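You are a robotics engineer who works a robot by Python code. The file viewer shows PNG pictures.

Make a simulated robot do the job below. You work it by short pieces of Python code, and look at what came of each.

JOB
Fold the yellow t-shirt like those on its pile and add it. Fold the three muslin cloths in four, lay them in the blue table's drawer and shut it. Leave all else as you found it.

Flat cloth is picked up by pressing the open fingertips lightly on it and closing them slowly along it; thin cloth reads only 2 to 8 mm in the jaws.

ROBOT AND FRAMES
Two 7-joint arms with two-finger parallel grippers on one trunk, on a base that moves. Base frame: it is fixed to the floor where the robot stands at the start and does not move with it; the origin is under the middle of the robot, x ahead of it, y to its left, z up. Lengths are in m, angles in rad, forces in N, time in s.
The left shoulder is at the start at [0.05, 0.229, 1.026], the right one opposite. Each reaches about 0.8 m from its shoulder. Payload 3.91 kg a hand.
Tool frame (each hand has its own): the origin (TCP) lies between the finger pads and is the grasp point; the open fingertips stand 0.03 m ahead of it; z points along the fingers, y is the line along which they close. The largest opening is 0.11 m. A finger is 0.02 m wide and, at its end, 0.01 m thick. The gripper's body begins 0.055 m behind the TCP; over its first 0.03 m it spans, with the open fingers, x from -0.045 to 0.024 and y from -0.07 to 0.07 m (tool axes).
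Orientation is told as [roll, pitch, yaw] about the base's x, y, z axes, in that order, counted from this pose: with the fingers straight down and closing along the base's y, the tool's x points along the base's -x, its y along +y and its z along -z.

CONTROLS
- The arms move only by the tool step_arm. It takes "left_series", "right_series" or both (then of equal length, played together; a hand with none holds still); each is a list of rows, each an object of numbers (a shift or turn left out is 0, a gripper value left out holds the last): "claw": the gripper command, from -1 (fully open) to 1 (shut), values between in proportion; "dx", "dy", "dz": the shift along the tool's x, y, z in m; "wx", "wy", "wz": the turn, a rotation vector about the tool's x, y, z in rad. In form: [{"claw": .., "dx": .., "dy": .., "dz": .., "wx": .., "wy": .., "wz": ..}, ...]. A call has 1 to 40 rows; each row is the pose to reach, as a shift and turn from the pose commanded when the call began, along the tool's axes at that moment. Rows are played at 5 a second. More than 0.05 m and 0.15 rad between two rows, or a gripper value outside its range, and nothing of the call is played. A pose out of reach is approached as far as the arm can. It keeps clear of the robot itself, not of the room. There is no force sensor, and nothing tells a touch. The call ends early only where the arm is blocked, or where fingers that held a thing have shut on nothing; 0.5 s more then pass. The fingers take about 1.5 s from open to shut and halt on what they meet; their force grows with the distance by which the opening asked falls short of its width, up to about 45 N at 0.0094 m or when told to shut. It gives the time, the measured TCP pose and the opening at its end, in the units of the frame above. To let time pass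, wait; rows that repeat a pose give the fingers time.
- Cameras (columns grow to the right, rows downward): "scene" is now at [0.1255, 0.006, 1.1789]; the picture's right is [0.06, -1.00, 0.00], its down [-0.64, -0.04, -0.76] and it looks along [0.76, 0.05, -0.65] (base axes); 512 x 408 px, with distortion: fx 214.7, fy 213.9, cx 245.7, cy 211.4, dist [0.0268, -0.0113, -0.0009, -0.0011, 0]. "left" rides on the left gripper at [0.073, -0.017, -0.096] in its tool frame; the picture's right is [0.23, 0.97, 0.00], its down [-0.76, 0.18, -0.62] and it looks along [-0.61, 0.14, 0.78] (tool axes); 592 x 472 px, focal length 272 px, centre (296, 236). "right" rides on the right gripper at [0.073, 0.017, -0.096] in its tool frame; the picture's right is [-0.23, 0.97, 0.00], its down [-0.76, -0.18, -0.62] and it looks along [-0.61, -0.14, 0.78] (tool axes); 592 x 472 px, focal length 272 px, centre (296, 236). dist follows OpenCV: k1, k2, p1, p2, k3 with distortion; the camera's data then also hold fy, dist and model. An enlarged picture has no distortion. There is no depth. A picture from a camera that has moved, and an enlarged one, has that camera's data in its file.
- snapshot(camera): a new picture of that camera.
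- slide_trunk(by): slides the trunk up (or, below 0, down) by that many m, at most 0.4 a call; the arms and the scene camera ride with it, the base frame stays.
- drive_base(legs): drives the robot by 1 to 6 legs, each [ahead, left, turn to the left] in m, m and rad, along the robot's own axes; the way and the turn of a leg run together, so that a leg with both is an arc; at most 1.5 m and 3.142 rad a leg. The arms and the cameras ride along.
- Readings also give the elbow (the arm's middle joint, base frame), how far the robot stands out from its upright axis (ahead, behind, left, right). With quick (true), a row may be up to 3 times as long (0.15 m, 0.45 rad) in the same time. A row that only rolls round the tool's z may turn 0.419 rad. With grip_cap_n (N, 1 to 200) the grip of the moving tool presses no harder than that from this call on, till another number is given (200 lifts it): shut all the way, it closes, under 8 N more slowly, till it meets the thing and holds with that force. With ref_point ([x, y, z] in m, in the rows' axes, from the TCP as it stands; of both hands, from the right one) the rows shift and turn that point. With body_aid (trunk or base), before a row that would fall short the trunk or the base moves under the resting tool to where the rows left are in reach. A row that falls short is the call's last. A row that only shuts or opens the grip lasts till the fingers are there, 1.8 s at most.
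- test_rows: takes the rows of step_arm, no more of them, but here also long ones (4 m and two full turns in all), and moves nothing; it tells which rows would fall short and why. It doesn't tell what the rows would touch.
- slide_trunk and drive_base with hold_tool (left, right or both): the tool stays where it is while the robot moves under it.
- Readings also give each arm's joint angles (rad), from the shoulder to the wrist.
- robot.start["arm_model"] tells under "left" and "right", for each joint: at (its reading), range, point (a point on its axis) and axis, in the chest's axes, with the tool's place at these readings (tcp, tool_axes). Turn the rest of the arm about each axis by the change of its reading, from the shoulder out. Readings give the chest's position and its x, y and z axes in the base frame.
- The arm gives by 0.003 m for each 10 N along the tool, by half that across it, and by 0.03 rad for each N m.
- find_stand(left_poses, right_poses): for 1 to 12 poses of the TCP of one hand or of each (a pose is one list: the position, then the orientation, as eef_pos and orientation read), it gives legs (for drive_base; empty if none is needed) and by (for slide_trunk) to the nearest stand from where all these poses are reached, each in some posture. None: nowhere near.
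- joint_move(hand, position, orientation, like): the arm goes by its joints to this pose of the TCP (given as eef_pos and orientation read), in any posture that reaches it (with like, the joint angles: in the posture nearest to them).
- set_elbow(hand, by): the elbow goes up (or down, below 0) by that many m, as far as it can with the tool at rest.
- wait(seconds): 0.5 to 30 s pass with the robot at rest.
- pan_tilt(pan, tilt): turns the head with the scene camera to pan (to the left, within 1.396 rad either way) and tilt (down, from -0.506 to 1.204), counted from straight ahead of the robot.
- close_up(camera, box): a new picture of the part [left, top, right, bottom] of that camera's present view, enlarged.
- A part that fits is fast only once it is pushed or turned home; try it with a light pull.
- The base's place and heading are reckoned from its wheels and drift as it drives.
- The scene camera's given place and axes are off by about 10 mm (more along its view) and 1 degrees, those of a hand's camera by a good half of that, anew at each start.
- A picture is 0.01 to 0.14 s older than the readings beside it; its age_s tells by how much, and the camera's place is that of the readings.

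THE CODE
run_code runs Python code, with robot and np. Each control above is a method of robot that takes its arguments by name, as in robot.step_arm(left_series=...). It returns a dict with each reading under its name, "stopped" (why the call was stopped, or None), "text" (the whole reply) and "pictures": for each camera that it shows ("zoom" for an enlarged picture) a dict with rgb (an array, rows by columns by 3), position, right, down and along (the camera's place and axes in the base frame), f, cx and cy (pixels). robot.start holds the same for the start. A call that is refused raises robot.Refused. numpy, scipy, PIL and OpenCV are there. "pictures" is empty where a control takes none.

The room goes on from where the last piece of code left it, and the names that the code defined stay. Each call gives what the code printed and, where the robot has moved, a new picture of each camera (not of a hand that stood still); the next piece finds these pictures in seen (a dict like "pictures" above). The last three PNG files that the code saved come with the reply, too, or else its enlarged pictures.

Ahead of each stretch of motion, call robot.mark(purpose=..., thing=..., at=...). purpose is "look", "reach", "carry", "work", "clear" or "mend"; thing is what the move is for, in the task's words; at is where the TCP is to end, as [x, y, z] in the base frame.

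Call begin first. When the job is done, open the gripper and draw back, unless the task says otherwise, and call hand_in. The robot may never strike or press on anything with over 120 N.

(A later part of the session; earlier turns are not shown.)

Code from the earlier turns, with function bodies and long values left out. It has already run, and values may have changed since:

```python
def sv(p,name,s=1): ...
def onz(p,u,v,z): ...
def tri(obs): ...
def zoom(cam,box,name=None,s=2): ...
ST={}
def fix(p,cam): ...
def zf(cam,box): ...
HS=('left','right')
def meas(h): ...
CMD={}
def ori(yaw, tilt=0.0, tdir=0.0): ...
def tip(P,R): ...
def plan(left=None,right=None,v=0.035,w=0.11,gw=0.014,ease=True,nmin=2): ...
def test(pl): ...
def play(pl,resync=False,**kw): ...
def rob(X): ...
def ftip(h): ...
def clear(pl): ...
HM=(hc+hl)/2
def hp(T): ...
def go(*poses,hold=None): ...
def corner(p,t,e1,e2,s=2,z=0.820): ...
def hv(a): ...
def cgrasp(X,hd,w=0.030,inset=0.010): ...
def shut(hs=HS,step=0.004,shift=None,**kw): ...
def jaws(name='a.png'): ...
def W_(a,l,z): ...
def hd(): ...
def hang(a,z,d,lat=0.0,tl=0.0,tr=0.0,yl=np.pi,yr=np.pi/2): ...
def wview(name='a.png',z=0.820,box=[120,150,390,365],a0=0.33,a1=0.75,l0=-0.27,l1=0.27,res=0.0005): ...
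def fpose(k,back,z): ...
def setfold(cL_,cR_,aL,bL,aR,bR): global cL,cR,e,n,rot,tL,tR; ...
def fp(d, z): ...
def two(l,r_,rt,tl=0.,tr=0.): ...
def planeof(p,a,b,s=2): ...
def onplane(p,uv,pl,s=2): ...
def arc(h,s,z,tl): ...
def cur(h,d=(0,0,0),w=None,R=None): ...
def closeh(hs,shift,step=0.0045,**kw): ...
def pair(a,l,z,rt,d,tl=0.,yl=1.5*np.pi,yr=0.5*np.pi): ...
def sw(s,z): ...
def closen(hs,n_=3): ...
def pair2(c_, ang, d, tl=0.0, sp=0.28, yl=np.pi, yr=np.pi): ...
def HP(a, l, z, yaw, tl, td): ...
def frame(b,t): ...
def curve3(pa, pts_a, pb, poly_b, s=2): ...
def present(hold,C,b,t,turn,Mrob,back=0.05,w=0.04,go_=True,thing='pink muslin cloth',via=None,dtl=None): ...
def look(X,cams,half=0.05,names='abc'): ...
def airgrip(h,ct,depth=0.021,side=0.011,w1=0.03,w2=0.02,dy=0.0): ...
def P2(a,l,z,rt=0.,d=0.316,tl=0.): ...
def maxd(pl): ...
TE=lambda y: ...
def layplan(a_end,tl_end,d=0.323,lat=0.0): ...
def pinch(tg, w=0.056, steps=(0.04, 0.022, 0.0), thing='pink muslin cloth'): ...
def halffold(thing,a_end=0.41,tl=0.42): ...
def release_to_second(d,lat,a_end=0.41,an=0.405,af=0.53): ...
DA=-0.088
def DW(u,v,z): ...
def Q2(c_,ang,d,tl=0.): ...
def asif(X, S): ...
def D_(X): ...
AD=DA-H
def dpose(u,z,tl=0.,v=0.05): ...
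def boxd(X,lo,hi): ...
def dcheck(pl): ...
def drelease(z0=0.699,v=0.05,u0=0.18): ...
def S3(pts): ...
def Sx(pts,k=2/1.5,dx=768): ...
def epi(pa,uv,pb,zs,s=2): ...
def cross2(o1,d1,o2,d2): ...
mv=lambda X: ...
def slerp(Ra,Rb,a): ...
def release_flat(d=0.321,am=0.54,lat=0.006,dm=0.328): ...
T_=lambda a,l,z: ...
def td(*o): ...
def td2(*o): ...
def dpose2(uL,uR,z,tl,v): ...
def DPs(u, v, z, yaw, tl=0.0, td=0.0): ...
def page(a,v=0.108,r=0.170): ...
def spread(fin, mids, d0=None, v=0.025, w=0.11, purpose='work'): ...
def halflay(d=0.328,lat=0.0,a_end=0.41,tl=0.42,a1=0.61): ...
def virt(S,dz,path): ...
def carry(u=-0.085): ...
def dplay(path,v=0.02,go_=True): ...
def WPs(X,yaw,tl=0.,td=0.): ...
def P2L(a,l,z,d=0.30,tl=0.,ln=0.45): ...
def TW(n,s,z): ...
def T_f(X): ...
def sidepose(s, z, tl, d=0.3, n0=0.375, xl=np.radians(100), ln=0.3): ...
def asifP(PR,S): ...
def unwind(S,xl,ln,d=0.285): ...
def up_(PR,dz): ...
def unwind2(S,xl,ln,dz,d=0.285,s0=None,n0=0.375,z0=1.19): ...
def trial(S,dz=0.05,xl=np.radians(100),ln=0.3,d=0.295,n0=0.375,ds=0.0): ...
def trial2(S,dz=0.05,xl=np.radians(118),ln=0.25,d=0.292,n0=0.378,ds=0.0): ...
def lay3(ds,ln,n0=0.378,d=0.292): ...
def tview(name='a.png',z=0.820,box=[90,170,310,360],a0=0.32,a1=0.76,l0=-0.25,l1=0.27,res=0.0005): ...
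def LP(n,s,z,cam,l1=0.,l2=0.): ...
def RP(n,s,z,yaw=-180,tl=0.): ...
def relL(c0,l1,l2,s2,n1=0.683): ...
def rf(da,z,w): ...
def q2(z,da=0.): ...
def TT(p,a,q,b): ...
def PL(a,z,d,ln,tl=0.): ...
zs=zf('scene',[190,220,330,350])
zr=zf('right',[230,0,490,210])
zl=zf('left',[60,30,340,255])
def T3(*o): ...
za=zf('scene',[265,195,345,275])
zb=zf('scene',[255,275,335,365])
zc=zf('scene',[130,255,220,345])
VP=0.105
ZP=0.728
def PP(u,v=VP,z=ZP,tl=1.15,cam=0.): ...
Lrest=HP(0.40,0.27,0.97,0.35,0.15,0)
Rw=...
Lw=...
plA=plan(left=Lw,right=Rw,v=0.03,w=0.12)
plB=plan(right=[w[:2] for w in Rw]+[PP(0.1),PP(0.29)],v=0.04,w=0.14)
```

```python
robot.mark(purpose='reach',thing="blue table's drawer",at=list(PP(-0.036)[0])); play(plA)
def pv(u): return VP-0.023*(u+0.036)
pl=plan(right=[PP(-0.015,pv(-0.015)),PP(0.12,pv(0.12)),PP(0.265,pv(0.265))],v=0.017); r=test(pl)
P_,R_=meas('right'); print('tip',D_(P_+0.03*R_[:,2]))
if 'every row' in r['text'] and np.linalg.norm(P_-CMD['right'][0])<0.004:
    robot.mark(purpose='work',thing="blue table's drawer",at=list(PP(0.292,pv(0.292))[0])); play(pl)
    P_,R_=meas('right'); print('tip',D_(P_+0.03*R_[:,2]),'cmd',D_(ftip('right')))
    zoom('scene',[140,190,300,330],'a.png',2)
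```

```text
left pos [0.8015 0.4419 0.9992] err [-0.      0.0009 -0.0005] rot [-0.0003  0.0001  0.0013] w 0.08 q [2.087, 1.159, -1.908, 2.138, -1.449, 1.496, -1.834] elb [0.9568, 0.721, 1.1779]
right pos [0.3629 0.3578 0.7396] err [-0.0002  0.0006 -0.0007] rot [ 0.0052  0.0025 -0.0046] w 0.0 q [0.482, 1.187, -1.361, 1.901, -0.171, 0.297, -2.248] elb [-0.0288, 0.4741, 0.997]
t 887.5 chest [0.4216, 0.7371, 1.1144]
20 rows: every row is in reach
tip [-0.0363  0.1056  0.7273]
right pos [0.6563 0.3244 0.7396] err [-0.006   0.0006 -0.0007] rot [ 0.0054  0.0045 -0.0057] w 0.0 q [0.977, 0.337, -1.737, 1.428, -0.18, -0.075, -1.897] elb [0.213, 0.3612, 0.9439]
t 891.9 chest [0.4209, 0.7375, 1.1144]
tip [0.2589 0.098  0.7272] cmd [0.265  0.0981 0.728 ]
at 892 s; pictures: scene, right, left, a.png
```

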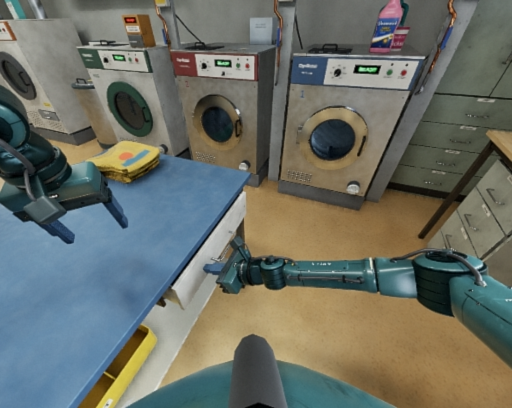

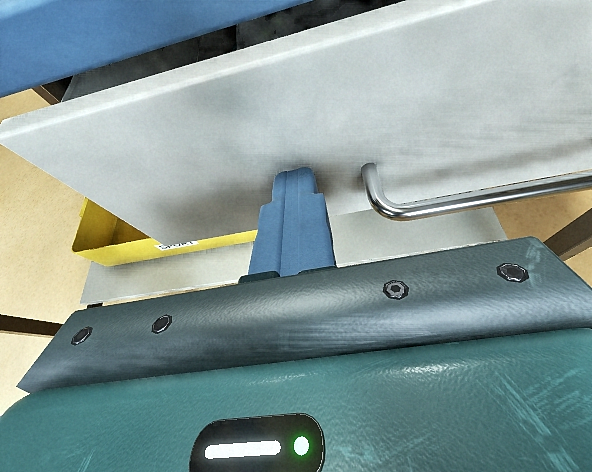

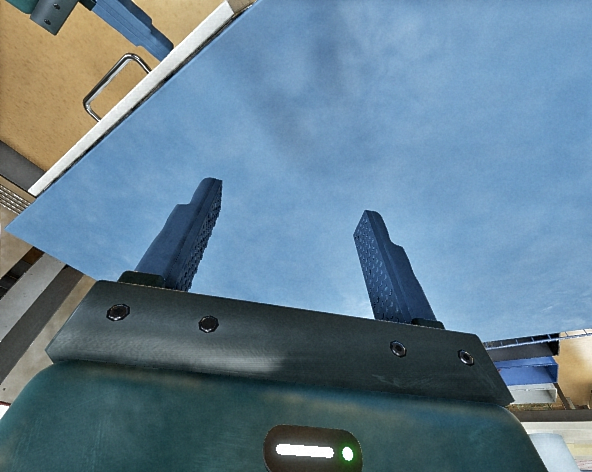

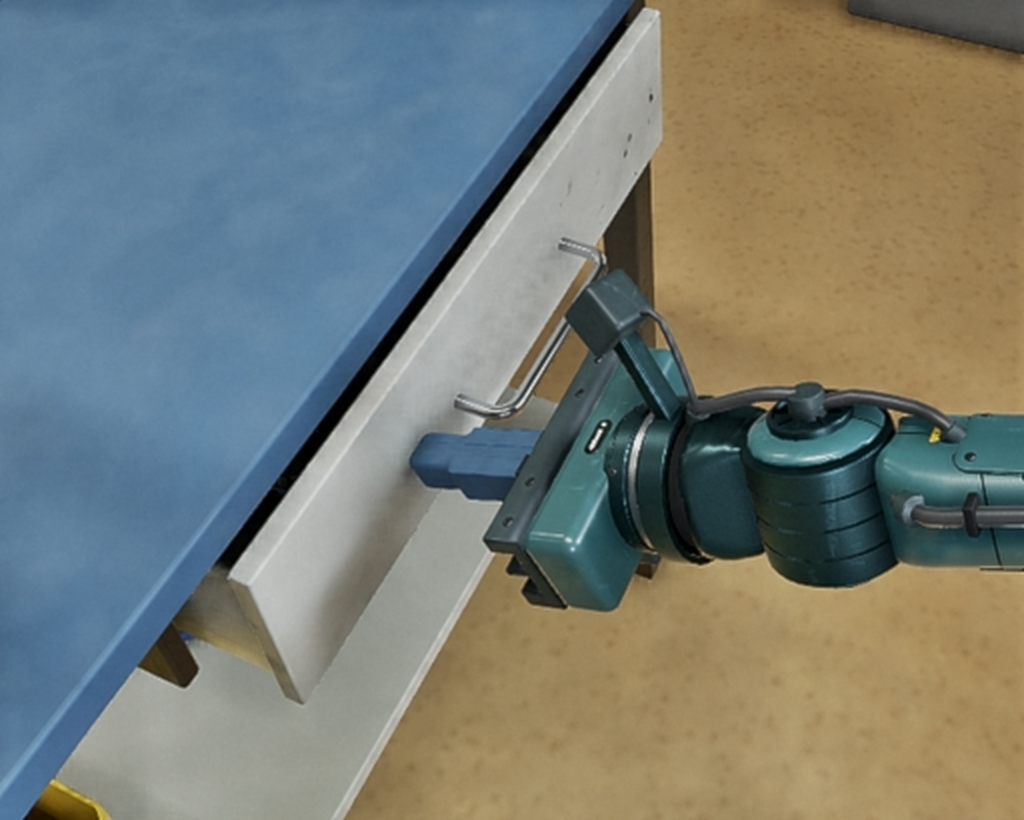

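```python
def pushto(u,v=0.007):
    pl=plan(right=[PP(u,pv(u))],v=v); play(pl); P_,R_=meas('right'); t_=D_(P_+0.03*R_[:,2]); print('tip',t_,'lag',u-t_[0]); return u-t_[0]
lag=pushto(0.299)
if lag<0.0085: lag=pushto(0.305,0.003)
zoom('scene',[140,190,300,330],'a.png',2); zoom('right',[0,20,200,200],'b.png',2)
```

```text
right pos [0.6863 0.3212 0.7395] err [-0.0098  0.0012 -0.0008] rot [ 0.0054  0.0045 -0.0027] w 0.0 q [0.998, 0.236, -1.749, 1.316, -0.168, -0.058, -1.874] elb [0.2439, 0.3611, 0.946]
t 893.5 chest [0.4201, 0.7377, 1.1141]
tip [0.2891 0.0976 0.7271] lag 0.009899999999999964
at 893 s; pictures: scene, right, a.png, b.png
```

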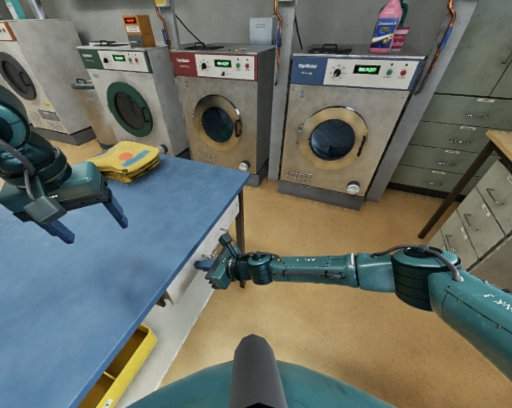

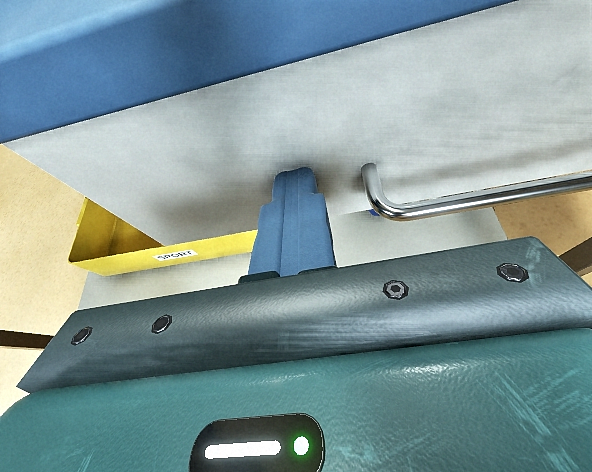

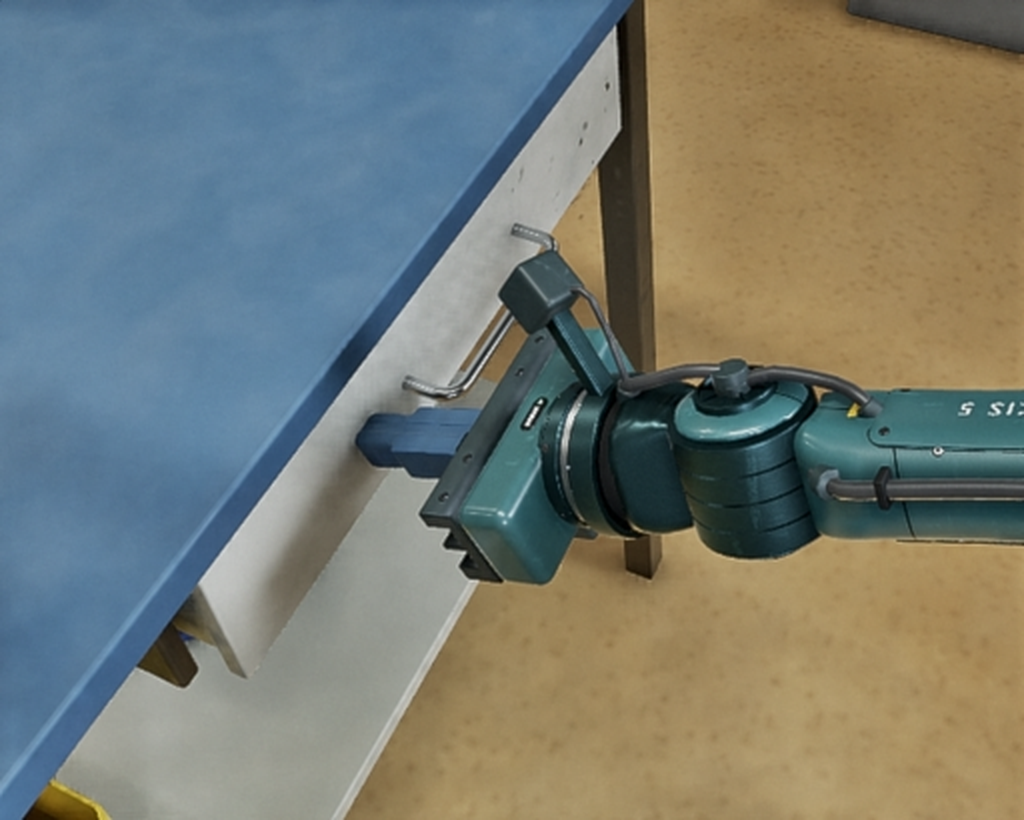

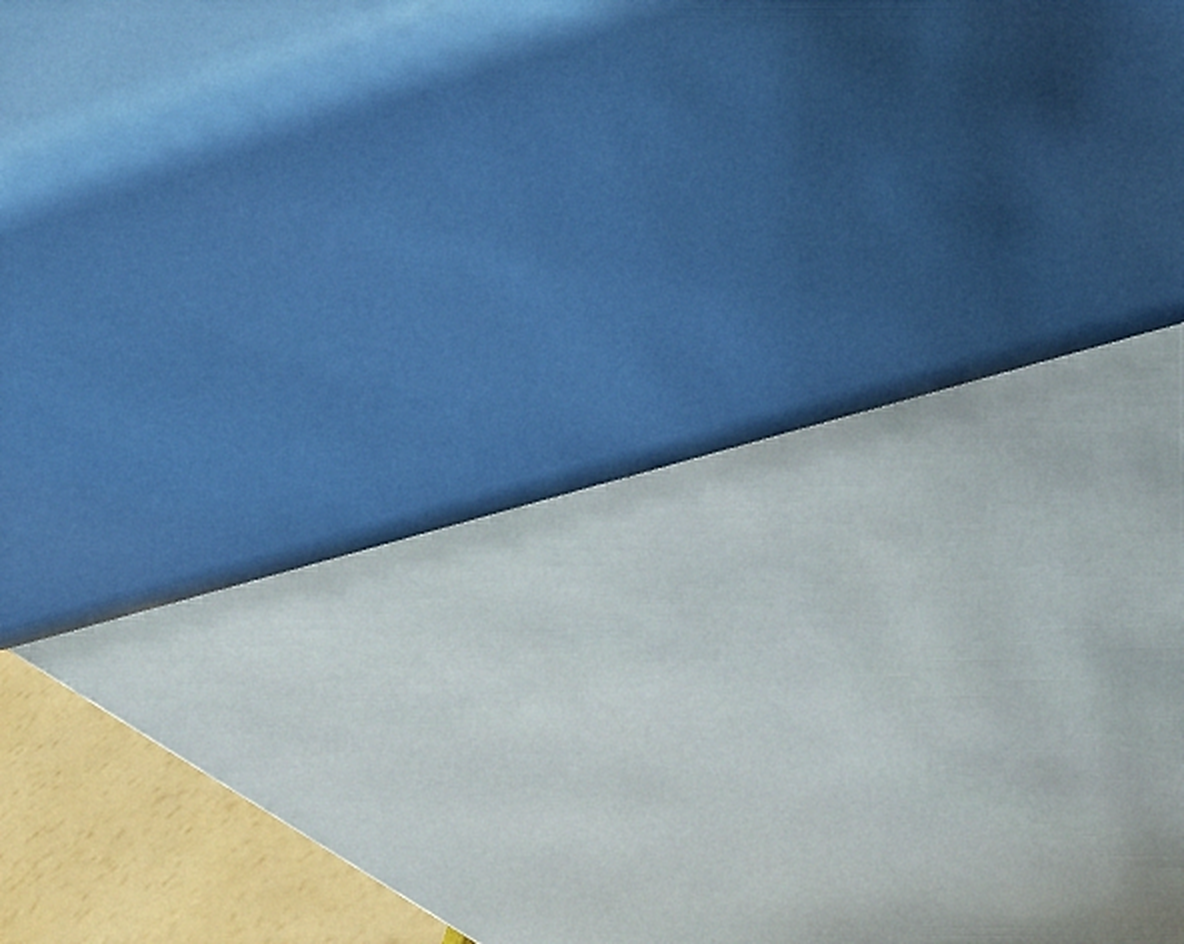

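```python
za=zf('scene',[170,205,260,290]); sv(za,'a.png',2)
pr_=fix(robot.snapshot(camera='right')['pictures']['right'],'right'); ps=fix(robot.snapshot(camera='scene')['pictures']['scene'],'scene')
print('bar (right cam)',D_(onz(pr_,420,212,0.728)),D_(onz(pr_,580,186,0.728)))
print('table edge (right cam)',D_(onz(pr_,5,54,0.816)),D_(onz(pr_,100,24,0.816)))
st=robot.start['pictures']['scene']; sv(st,'b.png',2)
```

```text
bar (right cam) [0.2602 0.0454 0.728 ] [ 0.2582 -0.0166  0.728 ]
table edge (right cam) [0.2831 0.1595 0.816 ] [0.2811 0.1298 0.816 ]
at 893 s; pictures: a.png, b.png
```

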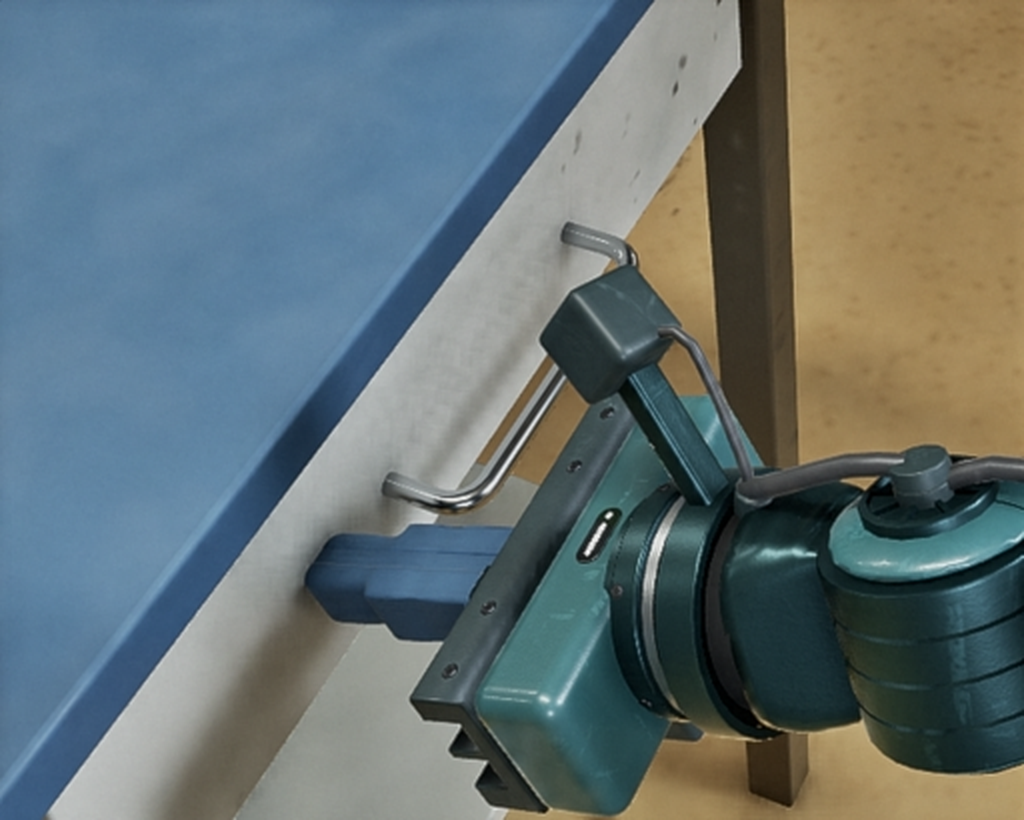

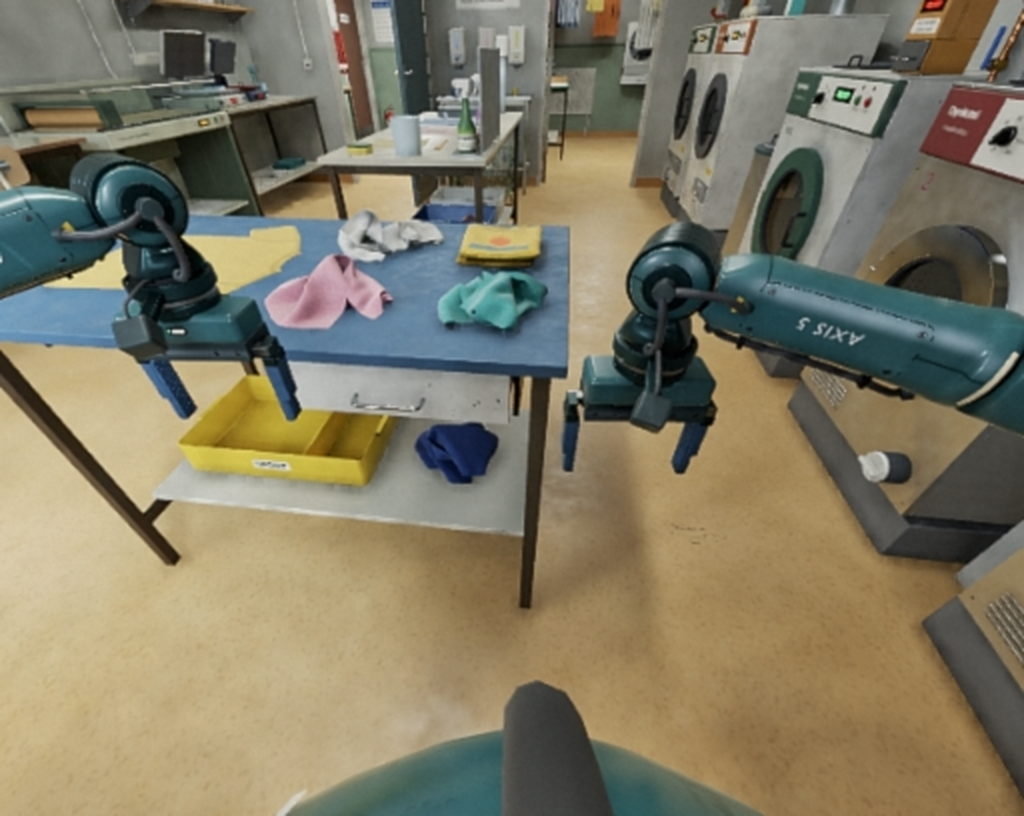

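```python
Rw=[(*PP(0.27,0.098),0.0),(*PP(0.215,0.102,0.74,1.1),0.004),(*PP(0.15,0.105,0.80,0.9),0.06),(*PP(0.10,0.105,0.88,0.65),0.11)]
Lw=[cur('left',w=w) for w in (0.085,0.092,0.10,0.11)]
pl=plan(left=Lw,right=Rw,v=0.028,w=0.1,gw=0.016); r=test(pl); c_=clear(pl)
if 'every row' in r['text']:
    robot.mark(purpose='clear',thing="blue table's drawer",at=list(Rw[-1][0])); play(pl)
    za=zf('scene',[140,170,300,330]); sv(za,'a.png',2); zoom('scene',[75,130,175,195],'b.png',2)
```

```text
12 rows: every row is in reach
hand-hand min 0.169 (end 0.210), lowest body z 0.722
left pos [0.8017 0.4417 0.9986] err [ 0.0002  0.0007 -0.0011] rot [-0.0003  0.0001  0.0013] w 0.1095 q [2.087, 1.157, -1.908, 2.138, -1.45, 1.496, -1.834] elb [0.9568, 0.721, 1.1779]
right pos [0.5076 0.3443 0.9029] err [-0.0002 -0.0001 -0.001 ] rot [ 0.0031 -0.0013 -0.0002] w 0.11 q [2.232, 0.365, -2.564, 2.155, 0.773, -0.106, -1.934] elb [0.1959, 0.36, 1.281]
t 896.3 chest [0.4215, 0.7371, 1.1142]
at 896 s; pictures: scene, right, left, a.png, b.png
```

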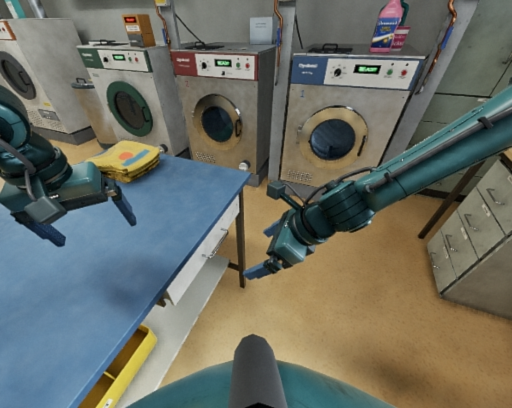

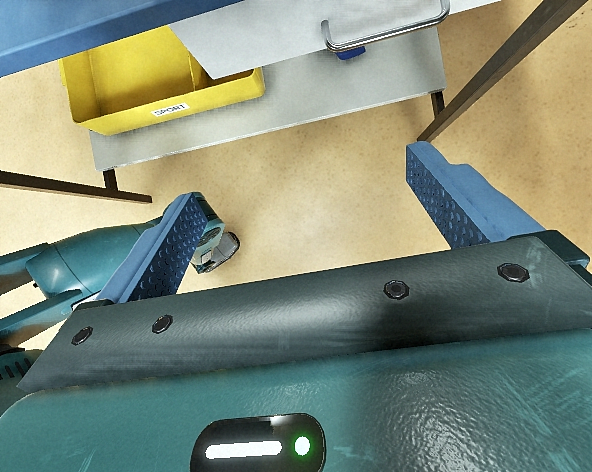

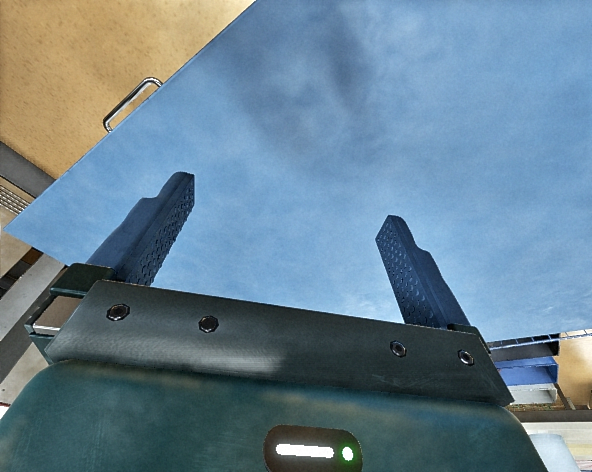

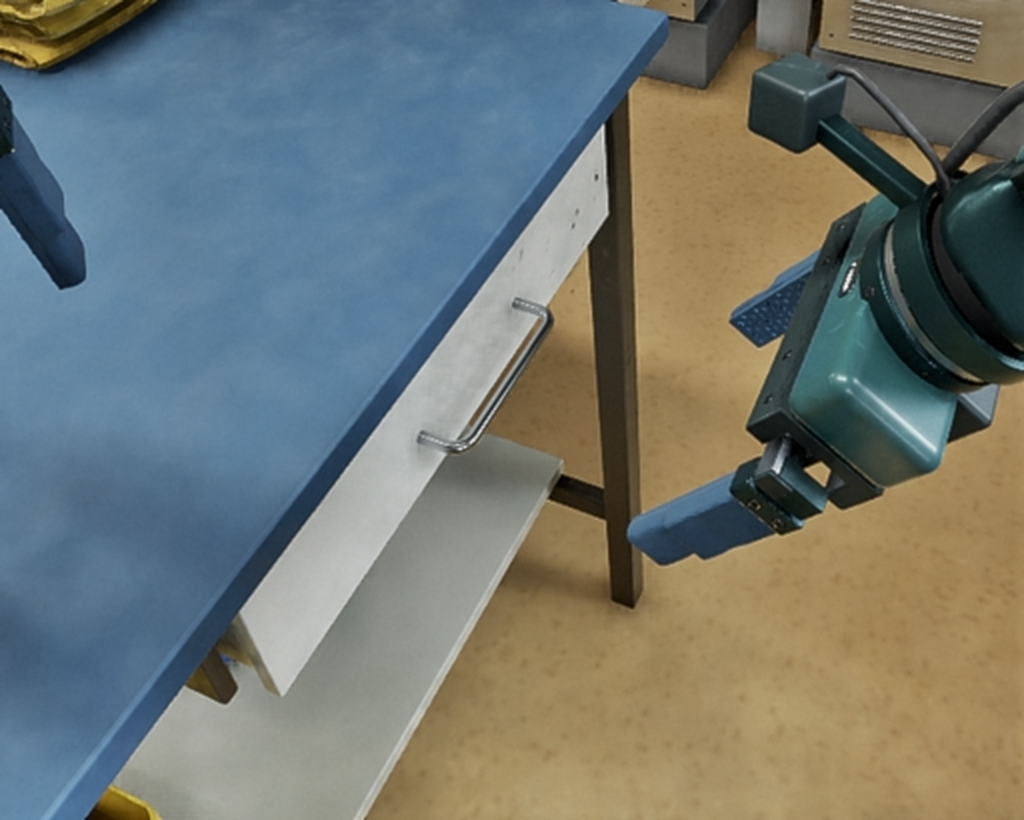

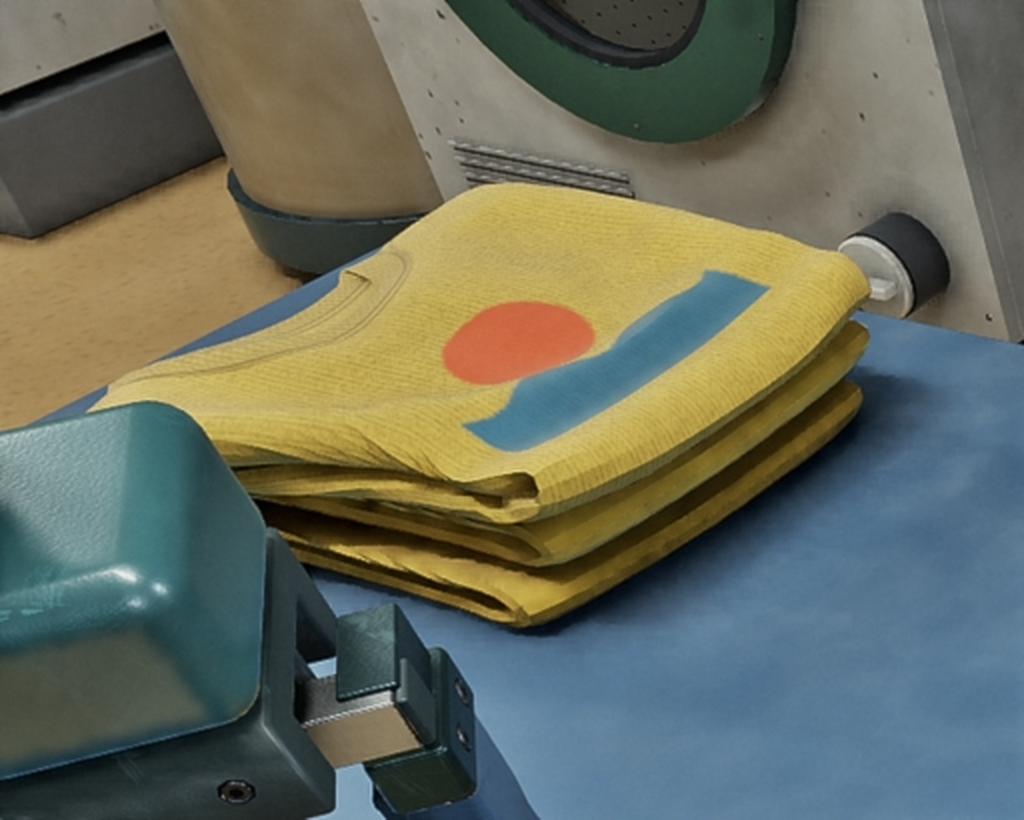

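```python
print('bar',D_(onz(za,478/2,430/2,0.728)),D_(onz(za,541/2,332/2,0.728)))
print('edge',D_(onz(za,655/2,22/2,0.818)),D_(onz(za,55/2,800/2,0.818)))
print([ (D_(ftip(h)),ST[h+'_gripper_width']) for h in HS])
```

```text
bar [0.257  0.0411 0.728 ] [ 0.2558 -0.043   0.728 ]
edge [ 0.2691 -0.2832  0.818 ] [0.2837 0.3096 0.818 ]
[(array([0.3677, 0.2229, 0.97  ]), 0.1095), (array([0.1  , 0.105, 0.88 ]), 0.11)]
at 896 s; pictures: none, as the robot has not moved
```

Request:
hand_in()

```text
Handed in.
```

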